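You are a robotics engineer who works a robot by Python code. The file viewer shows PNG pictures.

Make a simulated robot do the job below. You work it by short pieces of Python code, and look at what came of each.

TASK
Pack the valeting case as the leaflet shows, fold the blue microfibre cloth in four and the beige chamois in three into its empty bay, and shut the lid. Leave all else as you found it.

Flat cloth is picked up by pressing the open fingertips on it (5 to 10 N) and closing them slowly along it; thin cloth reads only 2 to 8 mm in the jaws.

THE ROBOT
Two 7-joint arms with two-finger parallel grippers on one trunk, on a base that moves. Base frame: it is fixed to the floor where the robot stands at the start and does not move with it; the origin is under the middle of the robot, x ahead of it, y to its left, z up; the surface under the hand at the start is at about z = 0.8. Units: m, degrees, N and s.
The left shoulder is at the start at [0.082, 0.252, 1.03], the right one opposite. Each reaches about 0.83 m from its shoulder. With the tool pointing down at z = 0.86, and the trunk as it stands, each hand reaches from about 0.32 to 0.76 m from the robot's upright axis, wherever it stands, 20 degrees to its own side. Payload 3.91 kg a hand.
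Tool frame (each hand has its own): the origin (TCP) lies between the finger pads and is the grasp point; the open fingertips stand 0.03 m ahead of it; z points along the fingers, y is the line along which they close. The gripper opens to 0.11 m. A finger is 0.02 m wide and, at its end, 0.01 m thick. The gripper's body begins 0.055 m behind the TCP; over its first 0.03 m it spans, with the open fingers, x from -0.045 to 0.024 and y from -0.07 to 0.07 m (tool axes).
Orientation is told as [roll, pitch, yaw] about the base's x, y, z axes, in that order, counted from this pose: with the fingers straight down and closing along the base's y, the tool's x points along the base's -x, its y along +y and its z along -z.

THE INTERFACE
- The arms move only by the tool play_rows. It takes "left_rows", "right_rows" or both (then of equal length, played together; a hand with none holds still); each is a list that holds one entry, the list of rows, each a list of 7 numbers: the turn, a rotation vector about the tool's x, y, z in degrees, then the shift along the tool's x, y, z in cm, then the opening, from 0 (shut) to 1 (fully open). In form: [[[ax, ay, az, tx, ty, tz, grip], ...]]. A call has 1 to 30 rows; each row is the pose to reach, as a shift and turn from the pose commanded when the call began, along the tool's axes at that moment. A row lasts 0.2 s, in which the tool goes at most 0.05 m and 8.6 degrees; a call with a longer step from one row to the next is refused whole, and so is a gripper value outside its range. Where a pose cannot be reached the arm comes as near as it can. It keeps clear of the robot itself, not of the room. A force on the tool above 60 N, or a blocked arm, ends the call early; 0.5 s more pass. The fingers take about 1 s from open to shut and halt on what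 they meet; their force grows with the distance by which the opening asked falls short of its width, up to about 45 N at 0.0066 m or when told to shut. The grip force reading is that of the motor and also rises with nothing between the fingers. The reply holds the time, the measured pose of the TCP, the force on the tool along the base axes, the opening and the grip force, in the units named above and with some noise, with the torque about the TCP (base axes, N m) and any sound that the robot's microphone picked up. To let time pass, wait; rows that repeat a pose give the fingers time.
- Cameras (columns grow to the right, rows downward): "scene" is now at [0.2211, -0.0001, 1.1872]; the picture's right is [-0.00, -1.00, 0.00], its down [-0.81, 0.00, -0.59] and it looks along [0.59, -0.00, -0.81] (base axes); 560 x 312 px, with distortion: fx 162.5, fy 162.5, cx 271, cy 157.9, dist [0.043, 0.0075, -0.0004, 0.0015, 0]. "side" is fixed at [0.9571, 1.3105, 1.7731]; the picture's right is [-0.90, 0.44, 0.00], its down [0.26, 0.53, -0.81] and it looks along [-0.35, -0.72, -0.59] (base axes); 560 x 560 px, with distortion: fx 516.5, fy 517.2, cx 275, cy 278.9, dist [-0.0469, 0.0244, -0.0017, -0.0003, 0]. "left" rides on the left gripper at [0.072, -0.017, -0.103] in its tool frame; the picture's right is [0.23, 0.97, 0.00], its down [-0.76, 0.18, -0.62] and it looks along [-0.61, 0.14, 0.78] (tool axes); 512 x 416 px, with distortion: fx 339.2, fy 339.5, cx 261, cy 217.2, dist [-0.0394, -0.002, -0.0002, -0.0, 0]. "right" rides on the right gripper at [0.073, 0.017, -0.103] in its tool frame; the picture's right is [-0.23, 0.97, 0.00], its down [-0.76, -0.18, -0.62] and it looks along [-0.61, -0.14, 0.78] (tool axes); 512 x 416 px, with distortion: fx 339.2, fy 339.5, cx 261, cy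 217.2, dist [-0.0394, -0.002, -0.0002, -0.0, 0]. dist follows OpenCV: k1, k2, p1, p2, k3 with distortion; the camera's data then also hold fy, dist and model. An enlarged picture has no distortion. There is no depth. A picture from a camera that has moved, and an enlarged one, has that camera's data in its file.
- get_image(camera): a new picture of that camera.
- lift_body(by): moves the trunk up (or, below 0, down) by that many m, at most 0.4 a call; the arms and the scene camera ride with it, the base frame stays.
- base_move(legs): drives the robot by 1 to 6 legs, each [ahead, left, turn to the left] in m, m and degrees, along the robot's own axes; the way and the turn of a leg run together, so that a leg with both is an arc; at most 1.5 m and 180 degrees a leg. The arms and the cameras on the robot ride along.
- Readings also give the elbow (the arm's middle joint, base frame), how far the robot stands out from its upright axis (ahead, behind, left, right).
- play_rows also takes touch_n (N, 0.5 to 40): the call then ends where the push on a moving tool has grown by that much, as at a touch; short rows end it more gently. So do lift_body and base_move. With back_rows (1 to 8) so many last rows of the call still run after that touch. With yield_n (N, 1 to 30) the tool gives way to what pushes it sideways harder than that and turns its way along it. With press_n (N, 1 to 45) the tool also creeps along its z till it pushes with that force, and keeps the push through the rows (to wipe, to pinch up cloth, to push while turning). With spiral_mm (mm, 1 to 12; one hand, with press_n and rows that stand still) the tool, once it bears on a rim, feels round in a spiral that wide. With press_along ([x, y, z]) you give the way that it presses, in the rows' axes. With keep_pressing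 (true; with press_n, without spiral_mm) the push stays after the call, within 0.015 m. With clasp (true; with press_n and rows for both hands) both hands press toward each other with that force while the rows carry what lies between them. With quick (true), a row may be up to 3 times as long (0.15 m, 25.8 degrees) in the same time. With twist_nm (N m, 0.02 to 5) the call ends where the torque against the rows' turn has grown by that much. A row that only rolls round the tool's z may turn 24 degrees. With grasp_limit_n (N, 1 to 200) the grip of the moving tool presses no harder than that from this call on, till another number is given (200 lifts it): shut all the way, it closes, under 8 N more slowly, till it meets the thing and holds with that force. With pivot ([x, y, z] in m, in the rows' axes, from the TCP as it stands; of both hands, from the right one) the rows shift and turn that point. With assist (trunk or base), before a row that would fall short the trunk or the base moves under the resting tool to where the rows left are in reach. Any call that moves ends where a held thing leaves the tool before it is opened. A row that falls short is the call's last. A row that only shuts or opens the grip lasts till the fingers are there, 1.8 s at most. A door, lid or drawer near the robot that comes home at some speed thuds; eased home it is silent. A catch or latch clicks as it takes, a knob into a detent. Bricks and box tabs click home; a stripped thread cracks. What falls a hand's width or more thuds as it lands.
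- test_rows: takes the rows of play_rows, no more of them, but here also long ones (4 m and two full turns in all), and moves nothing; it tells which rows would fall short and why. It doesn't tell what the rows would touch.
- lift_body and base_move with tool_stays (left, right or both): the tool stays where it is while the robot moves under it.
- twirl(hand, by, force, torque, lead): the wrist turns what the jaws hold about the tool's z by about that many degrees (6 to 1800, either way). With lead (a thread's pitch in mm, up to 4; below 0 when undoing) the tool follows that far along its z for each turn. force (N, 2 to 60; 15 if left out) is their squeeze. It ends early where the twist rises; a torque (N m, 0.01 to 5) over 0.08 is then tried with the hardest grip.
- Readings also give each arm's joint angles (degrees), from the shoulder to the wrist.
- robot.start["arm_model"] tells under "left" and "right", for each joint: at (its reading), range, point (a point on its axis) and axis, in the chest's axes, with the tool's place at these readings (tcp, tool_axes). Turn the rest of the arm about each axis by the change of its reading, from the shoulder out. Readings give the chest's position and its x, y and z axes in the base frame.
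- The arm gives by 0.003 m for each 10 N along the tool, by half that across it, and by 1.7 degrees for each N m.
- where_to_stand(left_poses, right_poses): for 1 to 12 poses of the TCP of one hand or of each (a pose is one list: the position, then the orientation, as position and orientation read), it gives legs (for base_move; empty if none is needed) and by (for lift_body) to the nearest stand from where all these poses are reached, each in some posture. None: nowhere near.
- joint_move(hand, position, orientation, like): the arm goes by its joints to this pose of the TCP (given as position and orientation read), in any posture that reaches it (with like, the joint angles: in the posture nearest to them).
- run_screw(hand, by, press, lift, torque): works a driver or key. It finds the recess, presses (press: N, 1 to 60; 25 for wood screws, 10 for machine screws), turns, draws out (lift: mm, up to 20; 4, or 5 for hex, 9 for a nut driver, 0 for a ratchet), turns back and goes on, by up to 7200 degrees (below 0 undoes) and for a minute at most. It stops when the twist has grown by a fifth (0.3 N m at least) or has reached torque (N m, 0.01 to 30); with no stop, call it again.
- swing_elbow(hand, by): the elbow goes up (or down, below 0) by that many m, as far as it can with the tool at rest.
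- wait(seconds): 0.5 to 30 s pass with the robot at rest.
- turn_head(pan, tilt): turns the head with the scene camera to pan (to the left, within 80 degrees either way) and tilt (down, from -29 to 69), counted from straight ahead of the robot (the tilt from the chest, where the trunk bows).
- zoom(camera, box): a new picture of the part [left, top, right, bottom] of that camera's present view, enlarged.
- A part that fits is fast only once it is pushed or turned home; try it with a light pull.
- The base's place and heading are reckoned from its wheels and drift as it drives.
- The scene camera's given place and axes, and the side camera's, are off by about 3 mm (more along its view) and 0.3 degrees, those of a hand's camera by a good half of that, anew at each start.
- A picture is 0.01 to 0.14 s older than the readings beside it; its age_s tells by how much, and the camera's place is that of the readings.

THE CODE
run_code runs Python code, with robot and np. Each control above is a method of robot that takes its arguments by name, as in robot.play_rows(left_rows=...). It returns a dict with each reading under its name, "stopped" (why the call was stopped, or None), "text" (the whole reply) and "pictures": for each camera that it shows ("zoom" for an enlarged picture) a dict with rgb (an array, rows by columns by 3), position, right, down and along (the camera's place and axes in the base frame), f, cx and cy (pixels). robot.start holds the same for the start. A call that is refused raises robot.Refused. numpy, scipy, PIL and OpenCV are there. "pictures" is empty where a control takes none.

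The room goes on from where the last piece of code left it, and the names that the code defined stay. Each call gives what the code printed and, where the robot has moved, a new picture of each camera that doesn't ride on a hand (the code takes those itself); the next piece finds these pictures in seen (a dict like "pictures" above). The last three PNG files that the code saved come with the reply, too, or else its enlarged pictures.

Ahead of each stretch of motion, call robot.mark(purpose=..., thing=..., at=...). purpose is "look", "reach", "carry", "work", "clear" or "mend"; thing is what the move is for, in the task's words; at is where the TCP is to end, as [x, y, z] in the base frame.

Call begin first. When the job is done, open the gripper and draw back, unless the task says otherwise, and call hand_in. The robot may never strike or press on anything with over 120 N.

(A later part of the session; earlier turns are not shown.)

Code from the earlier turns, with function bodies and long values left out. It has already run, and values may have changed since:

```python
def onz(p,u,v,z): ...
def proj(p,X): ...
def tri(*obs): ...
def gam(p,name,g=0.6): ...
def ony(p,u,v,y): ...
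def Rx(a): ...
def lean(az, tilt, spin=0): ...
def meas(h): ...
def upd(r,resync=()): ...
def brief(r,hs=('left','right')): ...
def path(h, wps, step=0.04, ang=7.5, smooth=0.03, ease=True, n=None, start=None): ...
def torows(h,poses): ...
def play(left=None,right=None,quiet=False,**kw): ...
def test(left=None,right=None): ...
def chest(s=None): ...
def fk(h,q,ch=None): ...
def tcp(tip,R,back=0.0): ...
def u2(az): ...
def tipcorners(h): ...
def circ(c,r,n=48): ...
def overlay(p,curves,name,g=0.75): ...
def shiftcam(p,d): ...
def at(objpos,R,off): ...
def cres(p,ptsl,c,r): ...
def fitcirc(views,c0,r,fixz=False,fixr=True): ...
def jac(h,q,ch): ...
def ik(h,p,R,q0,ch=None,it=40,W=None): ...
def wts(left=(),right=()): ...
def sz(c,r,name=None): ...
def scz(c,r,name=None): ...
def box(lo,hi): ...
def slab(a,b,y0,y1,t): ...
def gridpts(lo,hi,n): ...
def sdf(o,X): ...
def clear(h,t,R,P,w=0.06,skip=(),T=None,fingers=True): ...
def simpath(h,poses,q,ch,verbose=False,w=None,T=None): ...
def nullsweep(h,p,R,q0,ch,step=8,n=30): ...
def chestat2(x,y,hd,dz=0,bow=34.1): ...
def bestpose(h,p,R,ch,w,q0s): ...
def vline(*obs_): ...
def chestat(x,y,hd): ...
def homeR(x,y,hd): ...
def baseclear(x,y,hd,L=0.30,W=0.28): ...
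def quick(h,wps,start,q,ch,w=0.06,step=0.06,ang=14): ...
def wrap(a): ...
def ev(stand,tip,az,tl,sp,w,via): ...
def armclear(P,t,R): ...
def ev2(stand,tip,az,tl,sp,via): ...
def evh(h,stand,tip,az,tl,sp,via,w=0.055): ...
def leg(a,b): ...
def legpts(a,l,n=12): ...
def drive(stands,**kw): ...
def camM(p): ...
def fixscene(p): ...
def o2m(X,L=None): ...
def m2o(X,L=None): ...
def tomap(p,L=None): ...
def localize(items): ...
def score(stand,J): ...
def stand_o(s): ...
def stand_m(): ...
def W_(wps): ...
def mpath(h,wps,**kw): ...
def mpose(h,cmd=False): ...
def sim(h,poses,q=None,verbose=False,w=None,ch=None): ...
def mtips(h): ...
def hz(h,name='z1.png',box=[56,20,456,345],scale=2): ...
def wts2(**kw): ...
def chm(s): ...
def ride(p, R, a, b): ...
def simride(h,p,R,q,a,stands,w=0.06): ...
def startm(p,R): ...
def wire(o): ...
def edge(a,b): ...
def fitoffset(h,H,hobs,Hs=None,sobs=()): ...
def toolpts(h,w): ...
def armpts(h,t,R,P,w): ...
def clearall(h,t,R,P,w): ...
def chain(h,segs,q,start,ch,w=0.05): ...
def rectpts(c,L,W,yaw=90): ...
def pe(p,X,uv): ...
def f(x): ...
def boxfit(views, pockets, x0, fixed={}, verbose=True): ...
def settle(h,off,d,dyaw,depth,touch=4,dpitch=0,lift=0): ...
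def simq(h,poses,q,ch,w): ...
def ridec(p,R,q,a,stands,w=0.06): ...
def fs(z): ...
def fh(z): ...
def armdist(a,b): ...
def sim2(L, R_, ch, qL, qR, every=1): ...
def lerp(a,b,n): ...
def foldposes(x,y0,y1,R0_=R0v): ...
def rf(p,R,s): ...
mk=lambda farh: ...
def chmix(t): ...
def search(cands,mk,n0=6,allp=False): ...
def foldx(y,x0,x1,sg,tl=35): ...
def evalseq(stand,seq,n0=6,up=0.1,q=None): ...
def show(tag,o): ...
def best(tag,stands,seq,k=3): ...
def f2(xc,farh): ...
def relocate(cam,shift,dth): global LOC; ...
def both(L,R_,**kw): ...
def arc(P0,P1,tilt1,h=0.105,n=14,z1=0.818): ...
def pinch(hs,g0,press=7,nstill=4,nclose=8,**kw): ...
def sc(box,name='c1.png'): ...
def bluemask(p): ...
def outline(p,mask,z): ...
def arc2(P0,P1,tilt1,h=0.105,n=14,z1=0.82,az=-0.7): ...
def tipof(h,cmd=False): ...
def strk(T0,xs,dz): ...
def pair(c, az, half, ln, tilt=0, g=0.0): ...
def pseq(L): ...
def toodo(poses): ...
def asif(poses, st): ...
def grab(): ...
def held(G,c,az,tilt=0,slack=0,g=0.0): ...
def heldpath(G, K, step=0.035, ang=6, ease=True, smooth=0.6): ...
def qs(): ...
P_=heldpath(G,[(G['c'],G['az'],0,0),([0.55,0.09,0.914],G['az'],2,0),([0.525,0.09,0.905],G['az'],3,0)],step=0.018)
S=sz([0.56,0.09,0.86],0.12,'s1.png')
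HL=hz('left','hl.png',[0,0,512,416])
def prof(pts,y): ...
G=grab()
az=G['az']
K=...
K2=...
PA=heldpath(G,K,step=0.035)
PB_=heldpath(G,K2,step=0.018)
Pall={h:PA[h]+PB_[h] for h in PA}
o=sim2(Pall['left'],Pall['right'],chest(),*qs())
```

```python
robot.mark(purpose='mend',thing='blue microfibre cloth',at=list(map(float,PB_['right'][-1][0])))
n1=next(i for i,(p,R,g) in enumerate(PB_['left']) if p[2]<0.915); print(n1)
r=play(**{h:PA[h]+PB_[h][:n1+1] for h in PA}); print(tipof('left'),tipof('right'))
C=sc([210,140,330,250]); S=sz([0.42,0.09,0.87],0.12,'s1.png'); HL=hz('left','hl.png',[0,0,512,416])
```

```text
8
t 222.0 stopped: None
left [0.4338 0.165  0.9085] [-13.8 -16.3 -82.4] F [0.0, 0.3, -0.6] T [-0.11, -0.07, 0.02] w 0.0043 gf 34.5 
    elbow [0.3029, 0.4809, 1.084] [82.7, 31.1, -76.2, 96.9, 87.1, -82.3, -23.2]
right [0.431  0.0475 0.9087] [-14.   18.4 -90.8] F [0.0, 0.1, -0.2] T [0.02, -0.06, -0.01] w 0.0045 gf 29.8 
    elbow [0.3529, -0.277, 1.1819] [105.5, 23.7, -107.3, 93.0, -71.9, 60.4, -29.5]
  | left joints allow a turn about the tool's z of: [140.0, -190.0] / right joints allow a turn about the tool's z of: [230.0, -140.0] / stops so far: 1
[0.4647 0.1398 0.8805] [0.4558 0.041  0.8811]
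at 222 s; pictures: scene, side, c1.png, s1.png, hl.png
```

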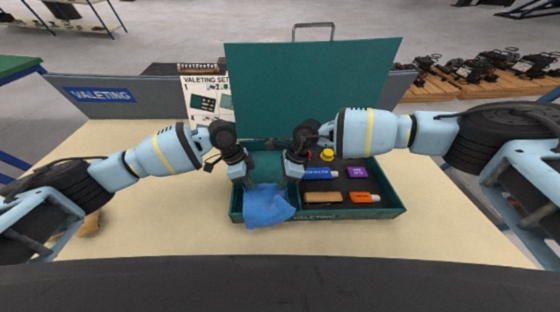

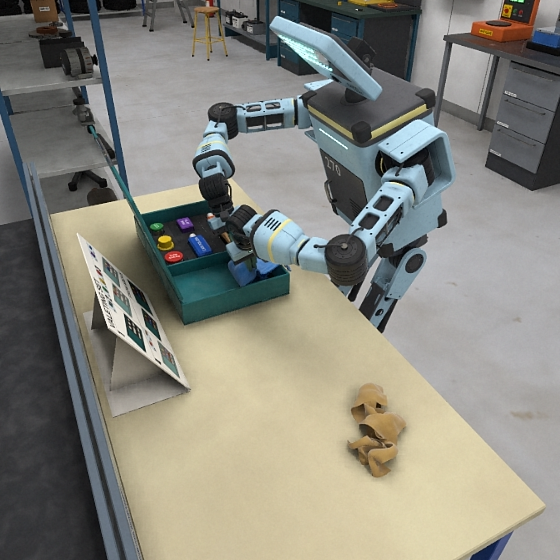

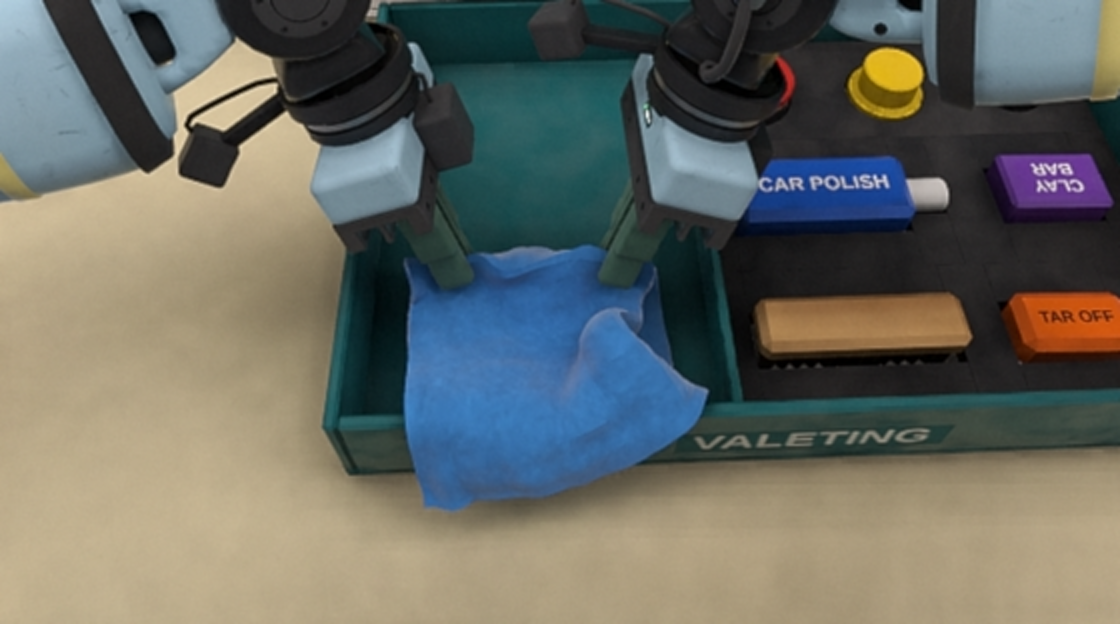

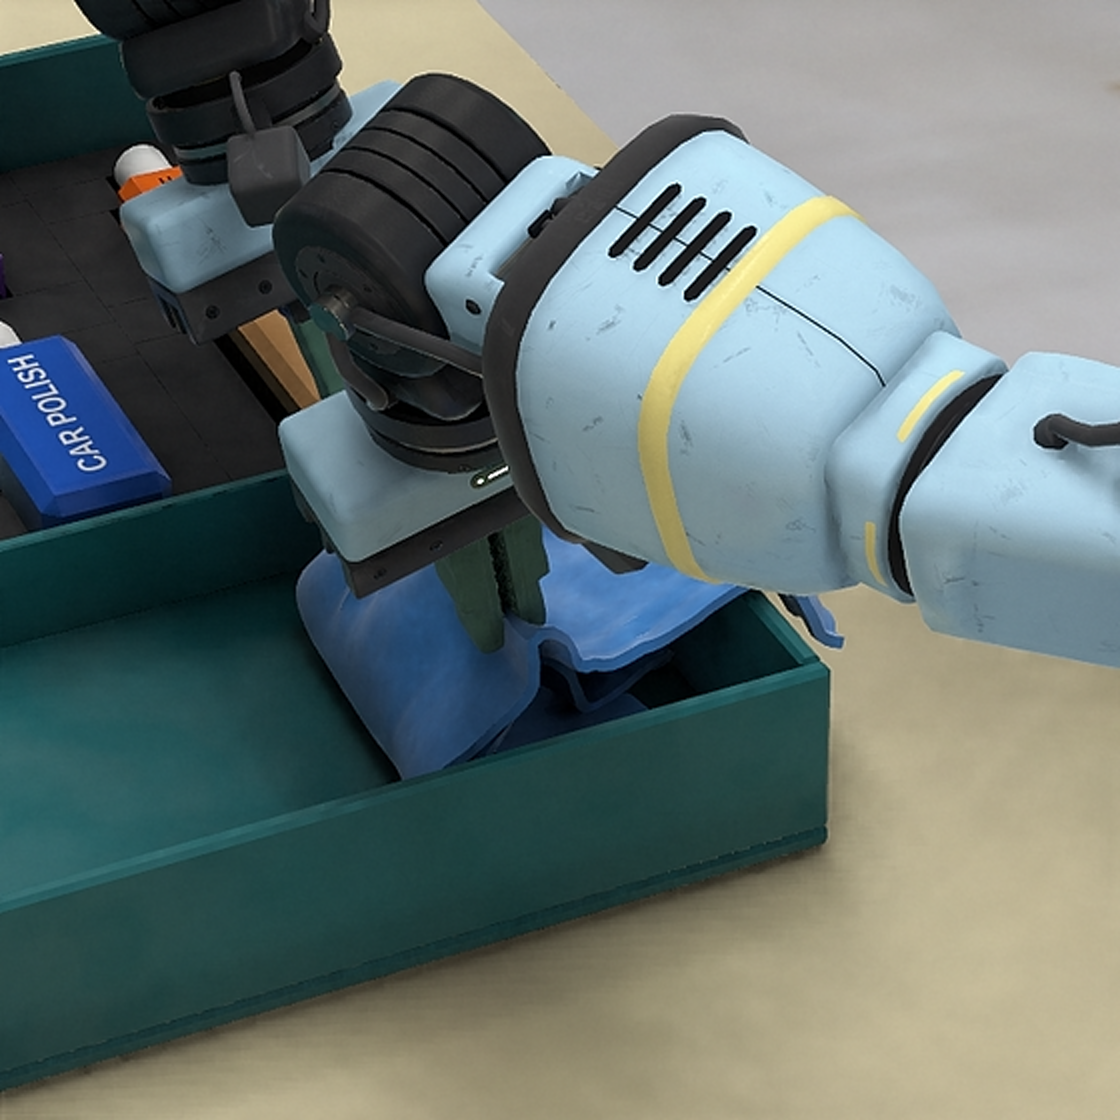

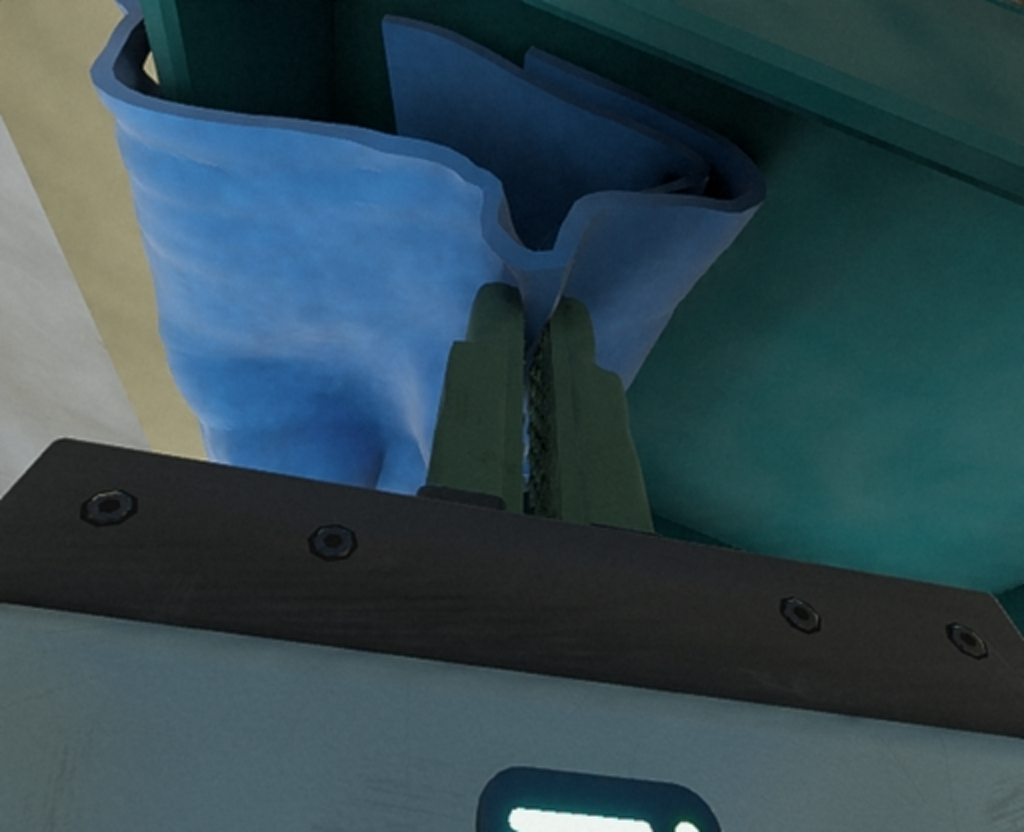

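```python
print([np.round(onz(HL,*uv,z),4).tolist() for uv,z in[((385,18),0.813),((530,48),0.811),((765,190),0.83)]])
print([np.round(ony(HL,*uv,0.167),4).tolist() for uv in[(385,18),(530,48),(700,130),(765,190),(590,200),(545,262),(490,190),(400,140),(100,75),(135,15)]])
HR=hz('right','hr.png',[0,0,512,416]); gam(HR,'hr.png',0.7)
```

```text
[[0.4005, 0.1596, 0.813], [0.4397, 0.1655, 0.811], [0.5082, 0.1639, 0.83]]
[[0.4066, 0.167, 0.8278], [0.4403, 0.167, 0.8143], [0.4881, 0.167, 0.8207], [0.5068, 0.167, 0.8358], [0.4694, 0.167, 0.866], [0.4661, 0.167, 0.8898], [0.4502, 0.167, 0.8755], [0.4291, 0.167, 0.8713], [0.3757, 0.167, 0.8873], [0.3677, 0.167, 0.8653]]
at 222 s; pictures: hr.png
```

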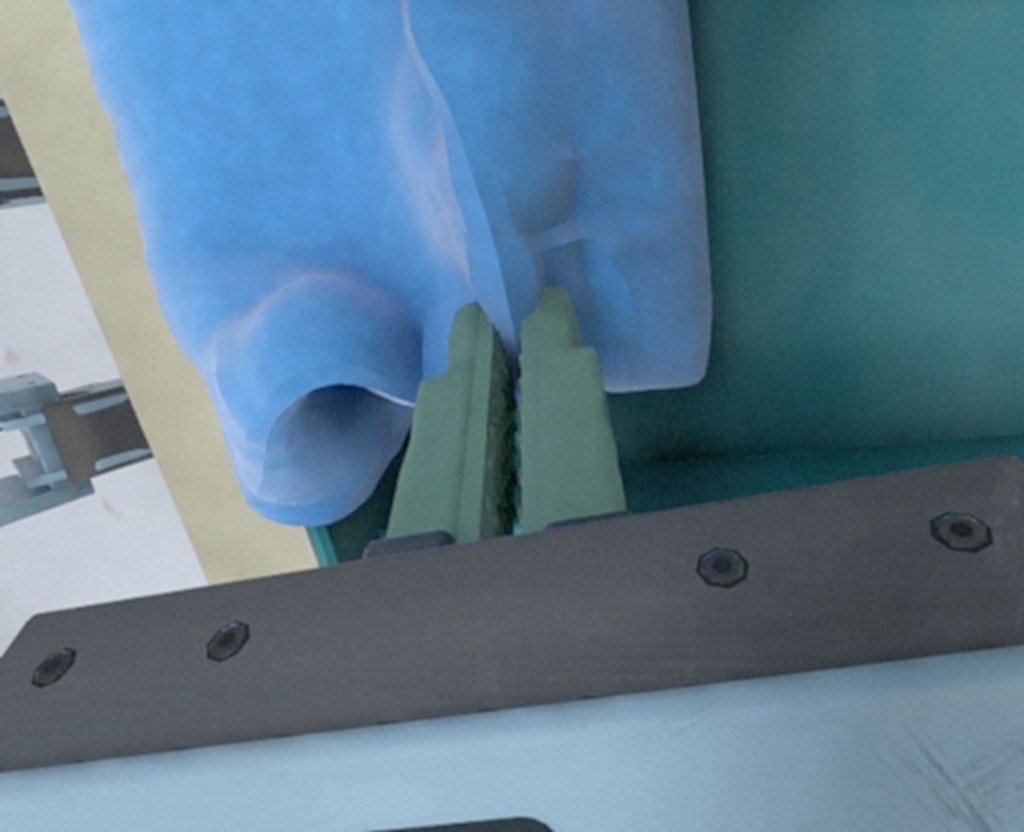

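```python
G=grab(); az=G['az']; print(G['c'],az)
K=[(G['c'],az,0,0),([0.42,0.09,0.95],az,0,0),([0.385,0.09,1.03],az,-2,0),([0.33,0.09,1.04],az,-6,0),([0.30,0.09,1.02],az,-9,0),([0.295,0.09,0.97],az,-10,0)]
PA=heldpath(G,K,step=0.028)
o=sim2(PA['left'],PA['right'],chest(),*qs()); show('',o); rr=test(**PA)
if 'every row' in rr['text']:
    r=play(**PA); print(tipof('left'),tipof('right'))
    C=sc([210,150,330,260]); S=sz([0.33,0.09,0.89],0.12,'s1.png'); HL=hz('left','hl.png',[0,0,512,416])
```

```text
[0.4603 0.09   0.8805] -94.99337395126663
 0 (16, 'left', 4, 10) (0.035, 'darkbox', 'cam', 0) [85, 37, -73, 128, 99, -87, 5] [114, 32, -105, 125, -67, 58, -7]
13 rows: every row is in reach
t 225.4 stopped: None
left [0.2726 0.1559 0.9964] [-24.2 -14.3 -79.3] F [0.4, -0.2, -0.5] T [-0.07, -0.02, 0.0] w 0.0042 gf 34.7 
    elbow [0.2929, 0.512, 1.1059] [85.8, 37.1, -74.1, 128.2, 99.1, -85.4, 5.6]
right [0.271  0.0398 0.9963] [-24.8  18.4 -94.4] F [-0.4, 0.3, -0.3] T [0.02, -0.12, -0.01] w 0.0045 gf 29.4 
    elbow [0.3362, -0.3212, 1.231] [114.7, 31.9, -105.6, 125.3, -66.6, 58.0, -6.3]
  | left joints allow a turn about the tool's z of: [170.0, -170.0] / right joints allow a turn about the tool's z of: [230.0, -170.0] / stops so far: 1
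[0.2985 0.1393 0.9699] [0.2909 0.0419 0.9705]
at 227 s; pictures: scene, side, c1.png, s1.png, hl.png
```

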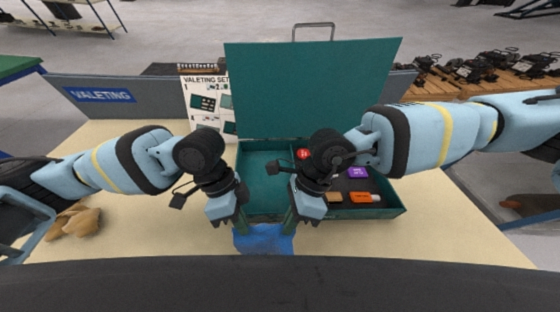

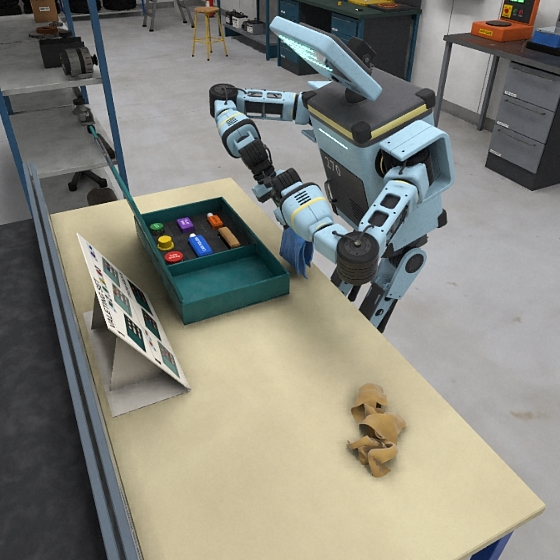

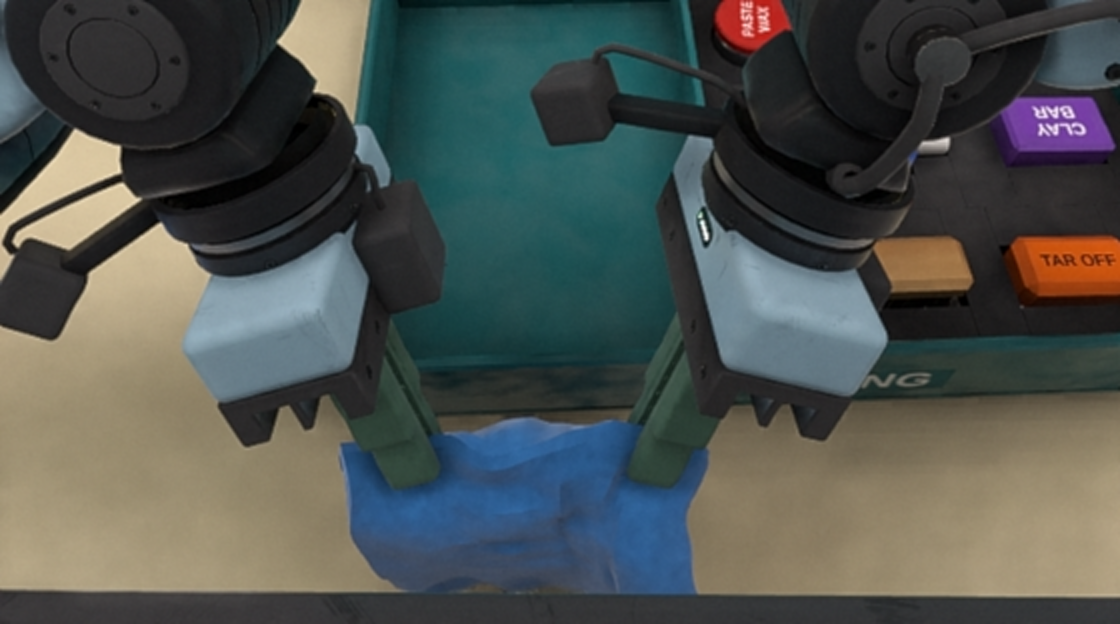

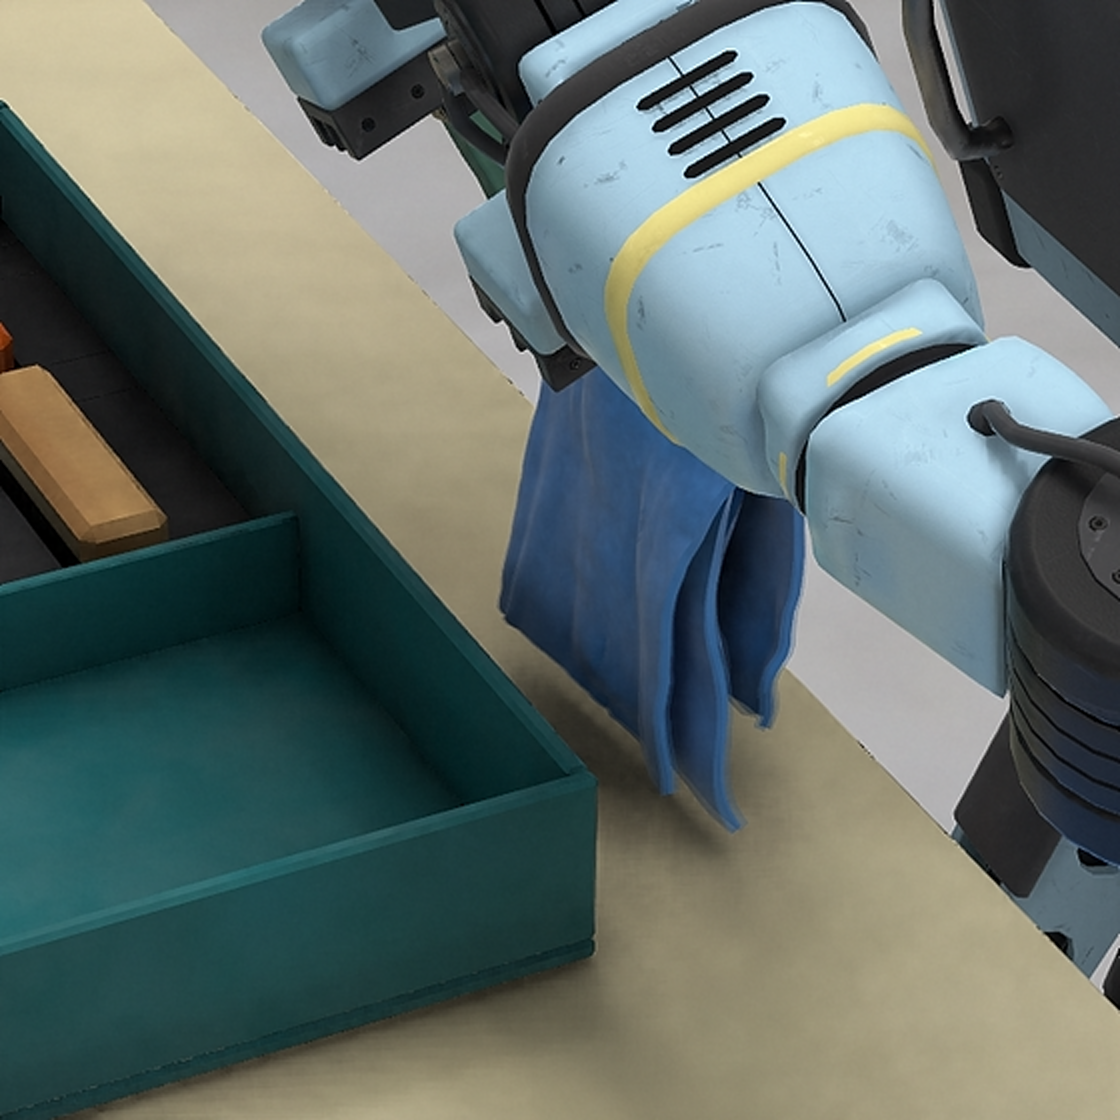

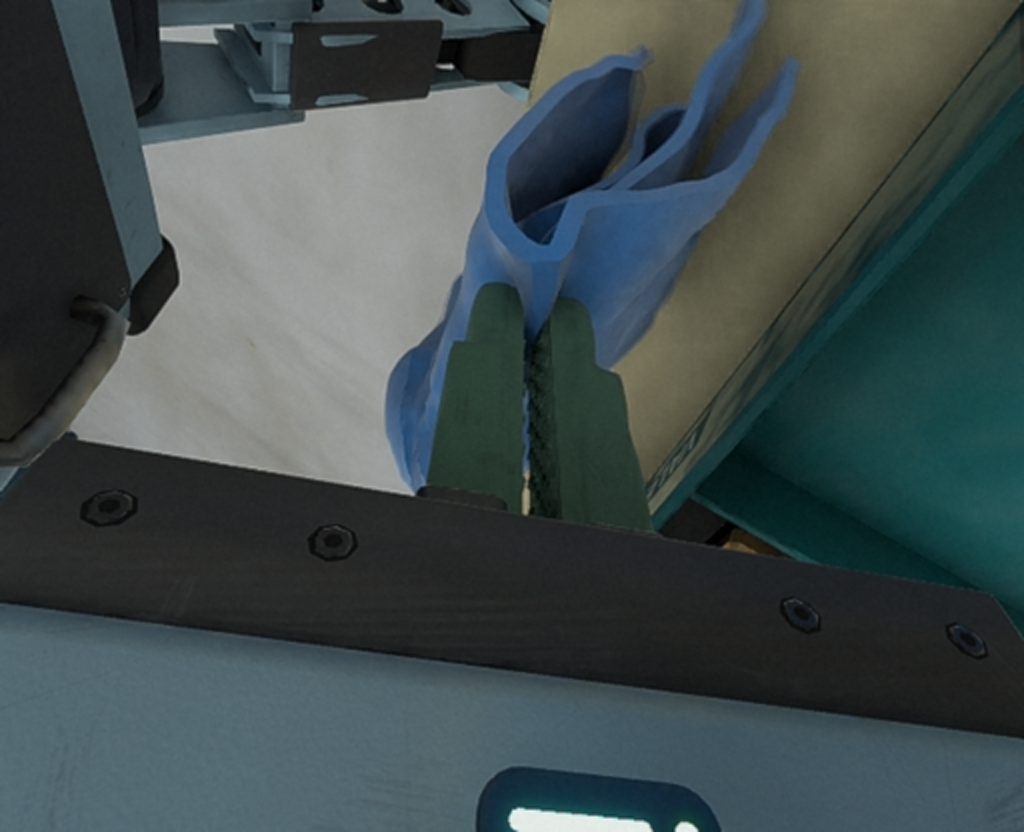

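```python
H=hz('left','hl.png',[215,0,415,160]); gam(H,'hl.png',0.6)
S=sz([0.29,0.16,0.87],0.05,'s1.png'); gam(S,'s1.png',0.6)
HR=hz('right','hr.png',[0,0,512,416]); gam(HR,'hr.png',0.7)
```

```text
at 228 s; pictures: hl.png, s1.png, hr.png
```

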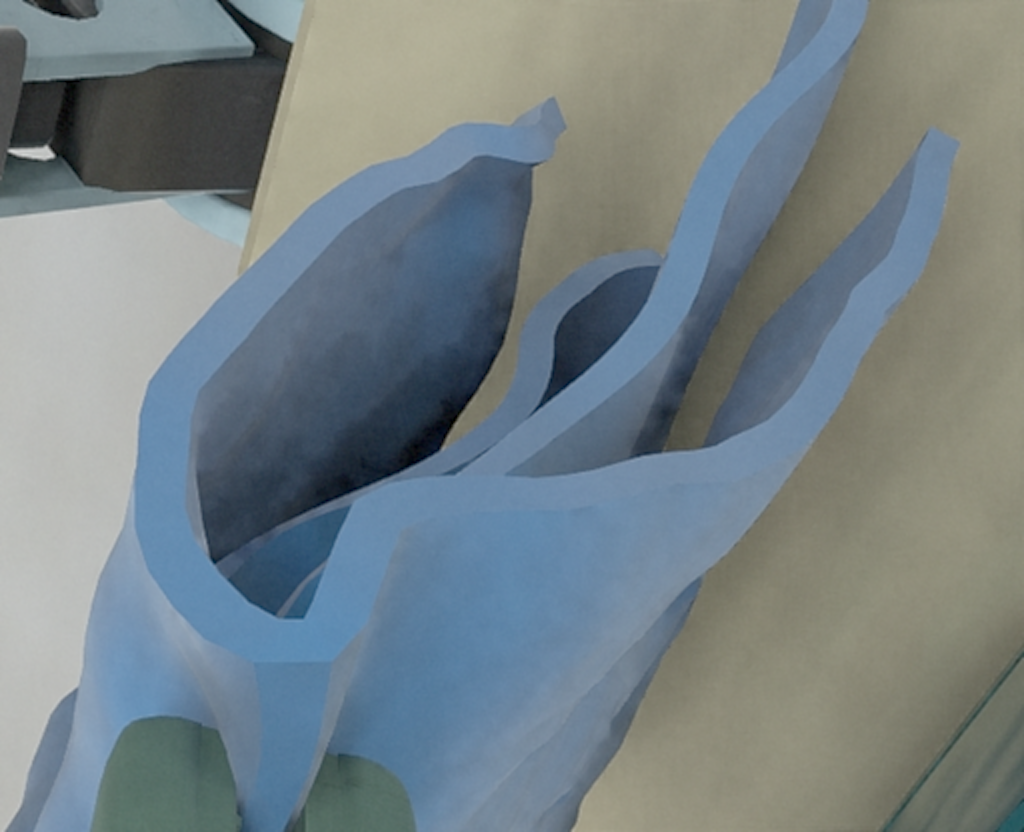

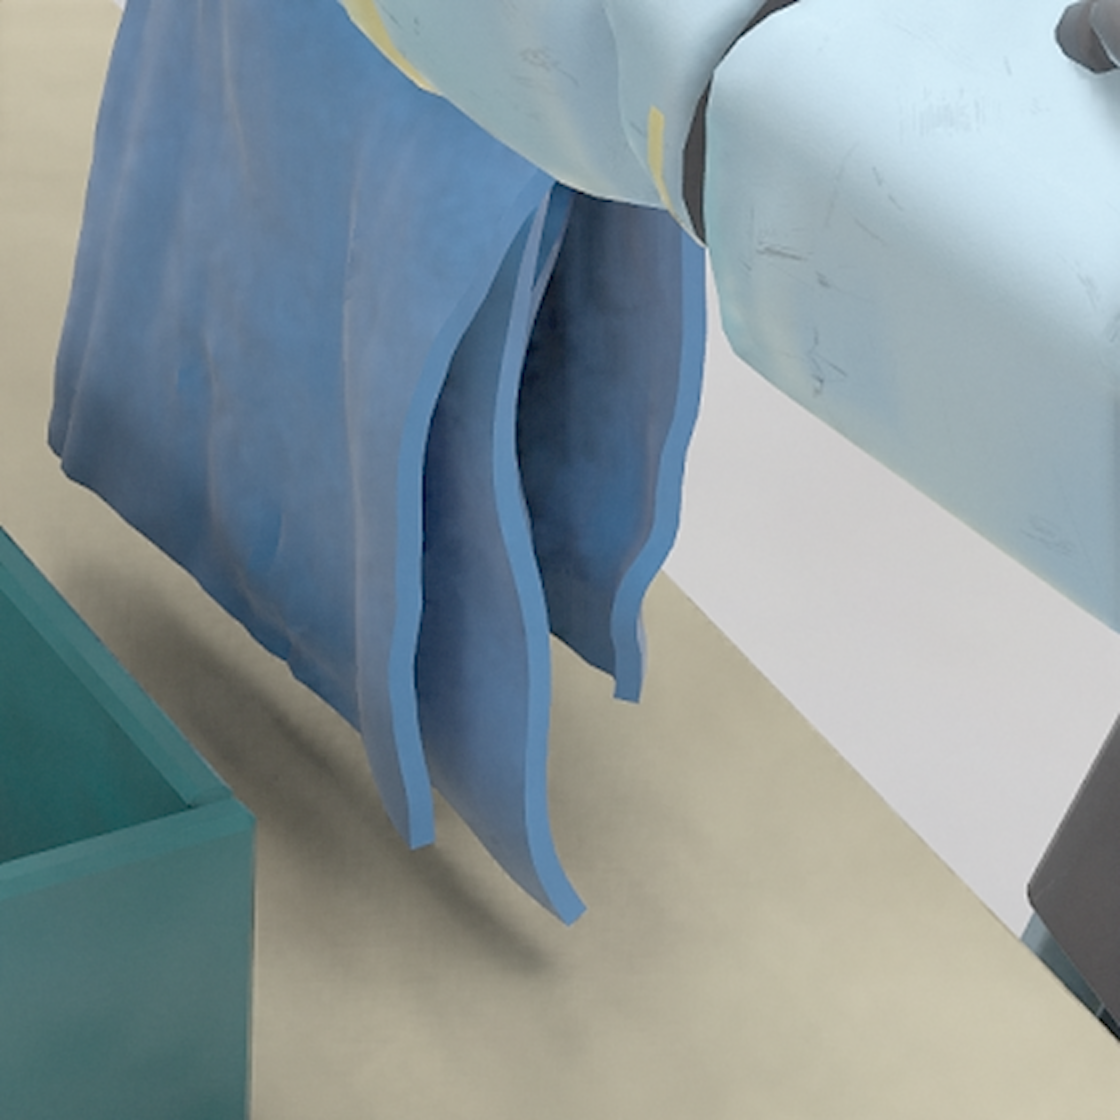

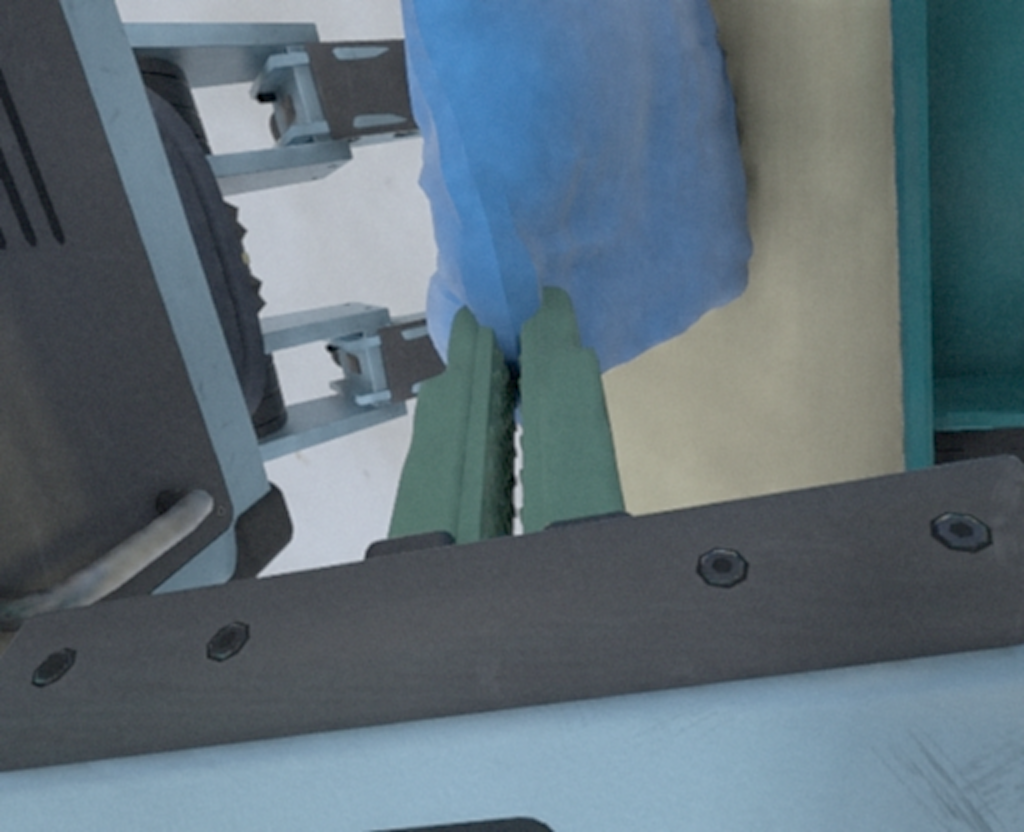

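```python
print('L1',tri((H,942,137),(S,422,845)),'L4',tri((H,558,112),(S,626,697)))
print('L2',[np.round(onz(S,577,917,z),3).tolist() for z in(0.81,0.82,0.83)], 'L2 bend',tri((H,850,20),(S,540,810)))
print('L3',[np.round(onz(H,660,260,z),3).tolist() for z in(0.82,0.84,0.86)])
print([np.round(proj(S,onz(H,660,260,z)),0).tolist() for z in(0.82,0.84,0.86)])
print('inner apex',[np.round(ony(H,230,575,y),3).tolist() for y in(0.14,0.15,0.16)],'outer apex',np.round(ony(H,290,640,0.168),3))
```

```text
L1 (array([0.321 , 0.1643, 0.8258]), [0.0015, 0.0015]) L4 (array([0.2745, 0.1488, 0.8313]), [0.0017, 0.0017])
L2 [[0.296, 0.176, 0.81], [0.303, 0.187, 0.82], [0.31, 0.199, 0.83]] L2 bend (array([0.3043, 0.1733, 0.8333]), [0.0017, 0.0017])
L3 [[0.295, 0.132, 0.82], [0.298, 0.141, 0.84], [0.3, 0.15, 0.86]]
[[[456.0, 732.0]], [[472.0, 664.0]], [[489.0, 595.0]]]
inner apex [[0.283, 0.14, 0.94], [0.287, 0.15, 0.953], [0.291, 0.16, 0.966]] outer apex [0.301 0.168 0.98 ]
at 228 s; pictures: none, as the robot has not moved
```

```python
robot.mark(purpose='carry',thing='blue microfibre cloth',at=list(map(float,PB_['right'][-1][0])))
G=grab(); az=G['az']
K=[(G['c'],az,0,0),([0.345,0.09,0.96],az,0,0),([0.40,0.09,0.938],az,2,0),([0.445,0.09,0.90],az,4,0),([0.47,0.09,0.882],az,5,0)]
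PA=heldpath(G,K,step=0.02); rr=test(**PA)
if 'every row' in rr['text']:
    r=play(**PA); print(tipof('left'),tipof('right'))
    C=sc([210,140,330,250]); S=sz([0.42,0.09,0.87],0.12,'s1.png'); HL=hz('left','hl.png',[0,0,512,416])
```

```text
11 rows: every row is in reach
t 230.5 stopped: None
left [0.4461 0.1649 0.9089] [-19.1 -15.3 -80.8] F [0.0, 0.8, -0.7] T [-0.13, 0.06, 0.03] w 0.004 gf 34.0 
    elbow [0.311, 0.4661, 1.085] [83.4, 28.2, -75.7, 89.4, 91.8, -85.7, -26.6]
right [0.4441 0.0479 0.9086] [-19.5  18.6 -92.7] F [0.2, -0.3, -0.4] T [0.03, 0.03, 0.0] w 0.0045 gf 29.2 
    elbow [0.356, -0.2649, 1.1751] [104.0, 21.6, -106.2, 85.3, -65.0, 64.9, -35.5]
  | left joints allow a turn about the tool's z of: [140.0, -200.0] / right joints allow a turn about the tool's z of: [230.0, -140.0] / stops so far: 1
[0.4745 0.1393 0.8816] [0.4664 0.041  0.8818]
at 231 s; pictures: scene, side, c1.png, s1.png, hl.png
```

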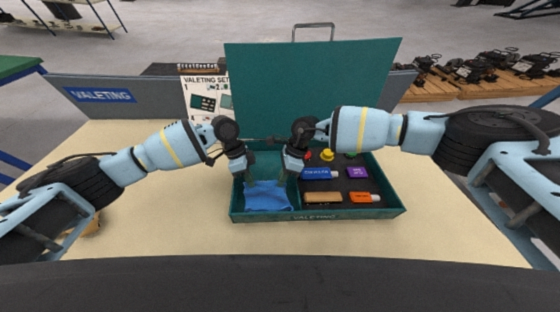

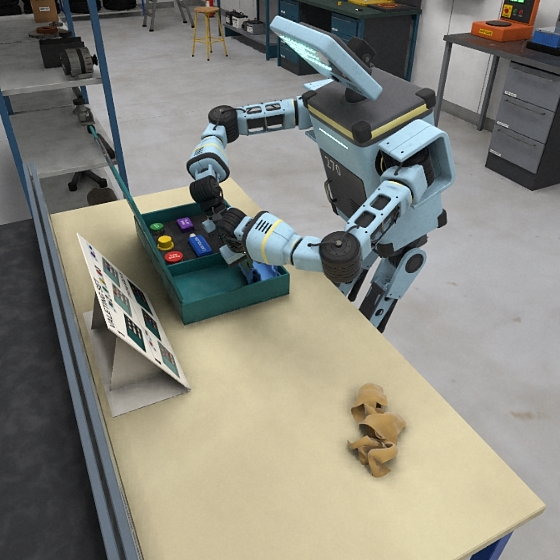

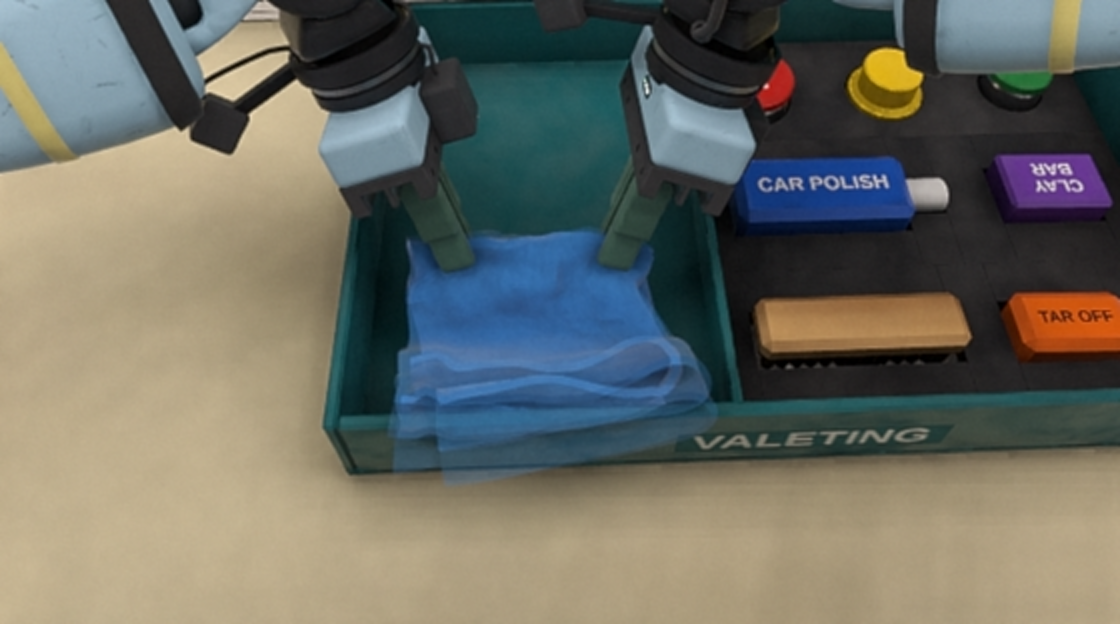

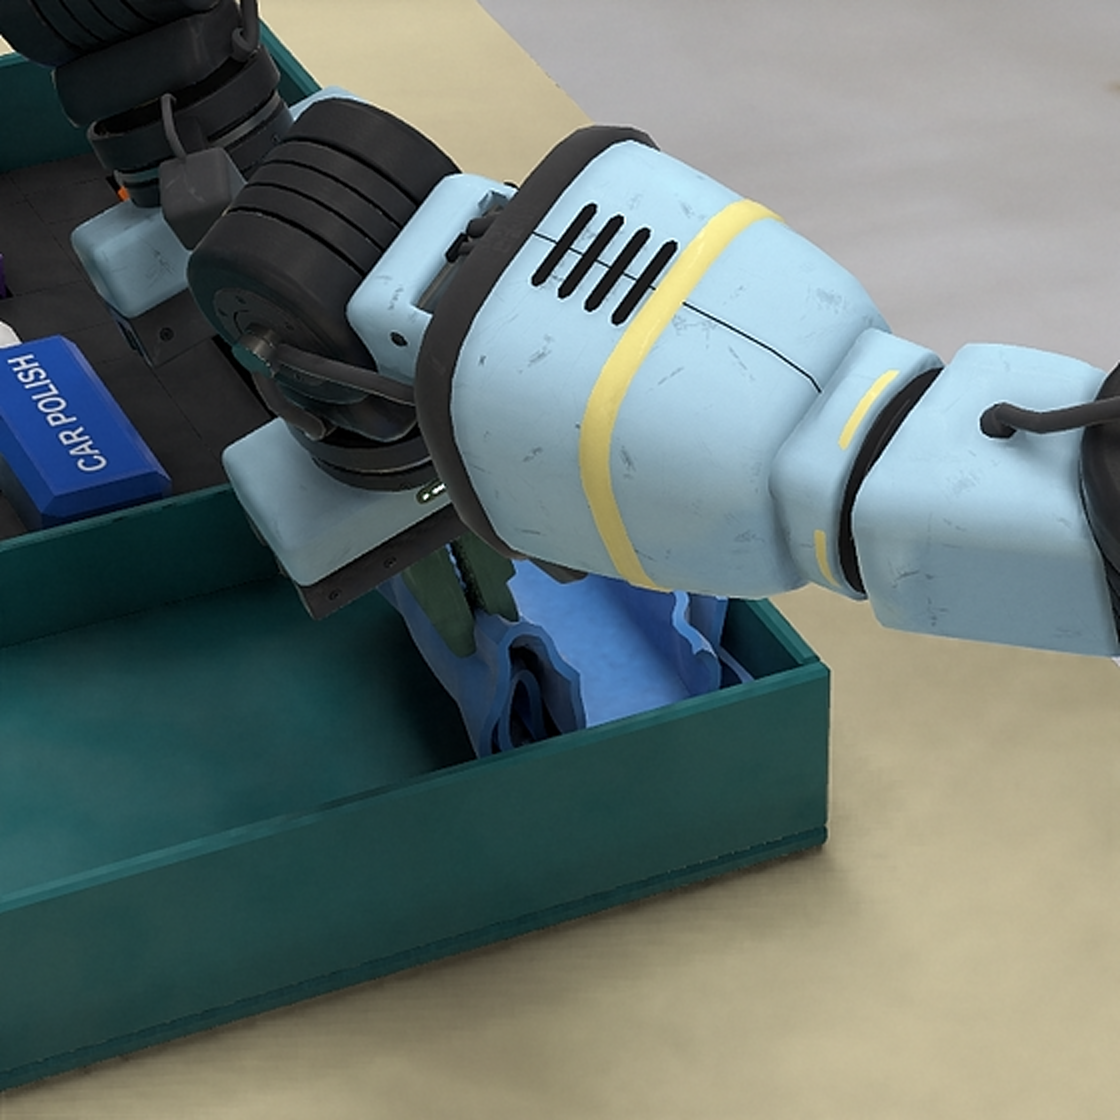

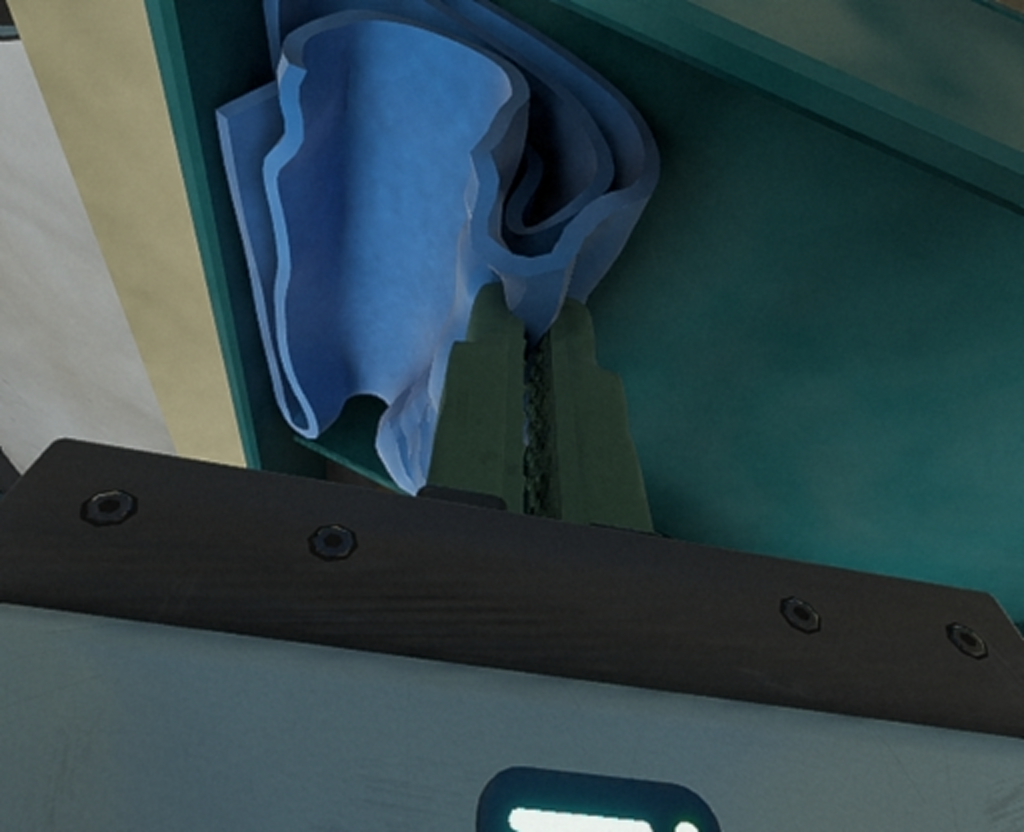

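```python
G=grab(); az=G['az']
K=[(G['c'],az,0,0),([0.51,0.09,0.872],az,2,0),([0.545,0.09,0.853],az,4,0),([0.56,0.09,0.84],az,5,0)]
PA=heldpath(G,K,step=0.014); sim('left',PA['left'],w=0.03); rr=test(**PA)
if 'every row' in rr['text']:
    r=play(**PA); print(tipof('left'),tipof('right'))
    C=sc([210,140,330,250]); S=sz([0.47,0.09,0.85],0.12,'s1.png'); HL=hz('left','hl.png',[0,0,512,416])
```

```text
sim 9 rows: clear ((0.025, 'housing', 'wall_l'), 8) joint margin (29, 6, 0) err 0.0001 max dq 3 end q [ 84.  19. -76.  64.  89. -82. -44.]
9 rows: every row is in reach
t 233.2 stopped: None
left [0.5335 0.1693 0.8678] [-14.2 -16.1 -82.1] F [-0.1, 0.9, -0.7] T [-0.16, 0.1, 0.02] w 0.004 gf 33.7 
    elbow [0.3302, 0.4139, 1.083] [84.8, 18.8, -76.6, 64.1, 88.9, -82.2, -43.5]
right [0.5309 0.0528 0.8681] [-14.6  18.8 -91.1] F [0.0, -0.1, 0.3] T [-0.01, 0.09, 0.01] w 0.0045 gf 29.0 
    elbow [0.3632, -0.2061, 1.1408] [98.2, 11.2, -103.9, 57.9, -65.3, 68.6, -51.4]
  | left joints allow a turn about the tool's z of: [120.0, -210.0] / right joints allow a turn about the tool's z of: [240.0, -120.0] / stops so far: 1
[0.5643 0.1391 0.8399] [0.5556 0.0414 0.8406]
at 235 s; pictures: scene, side, c1.png, s1.png, hl.png
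```

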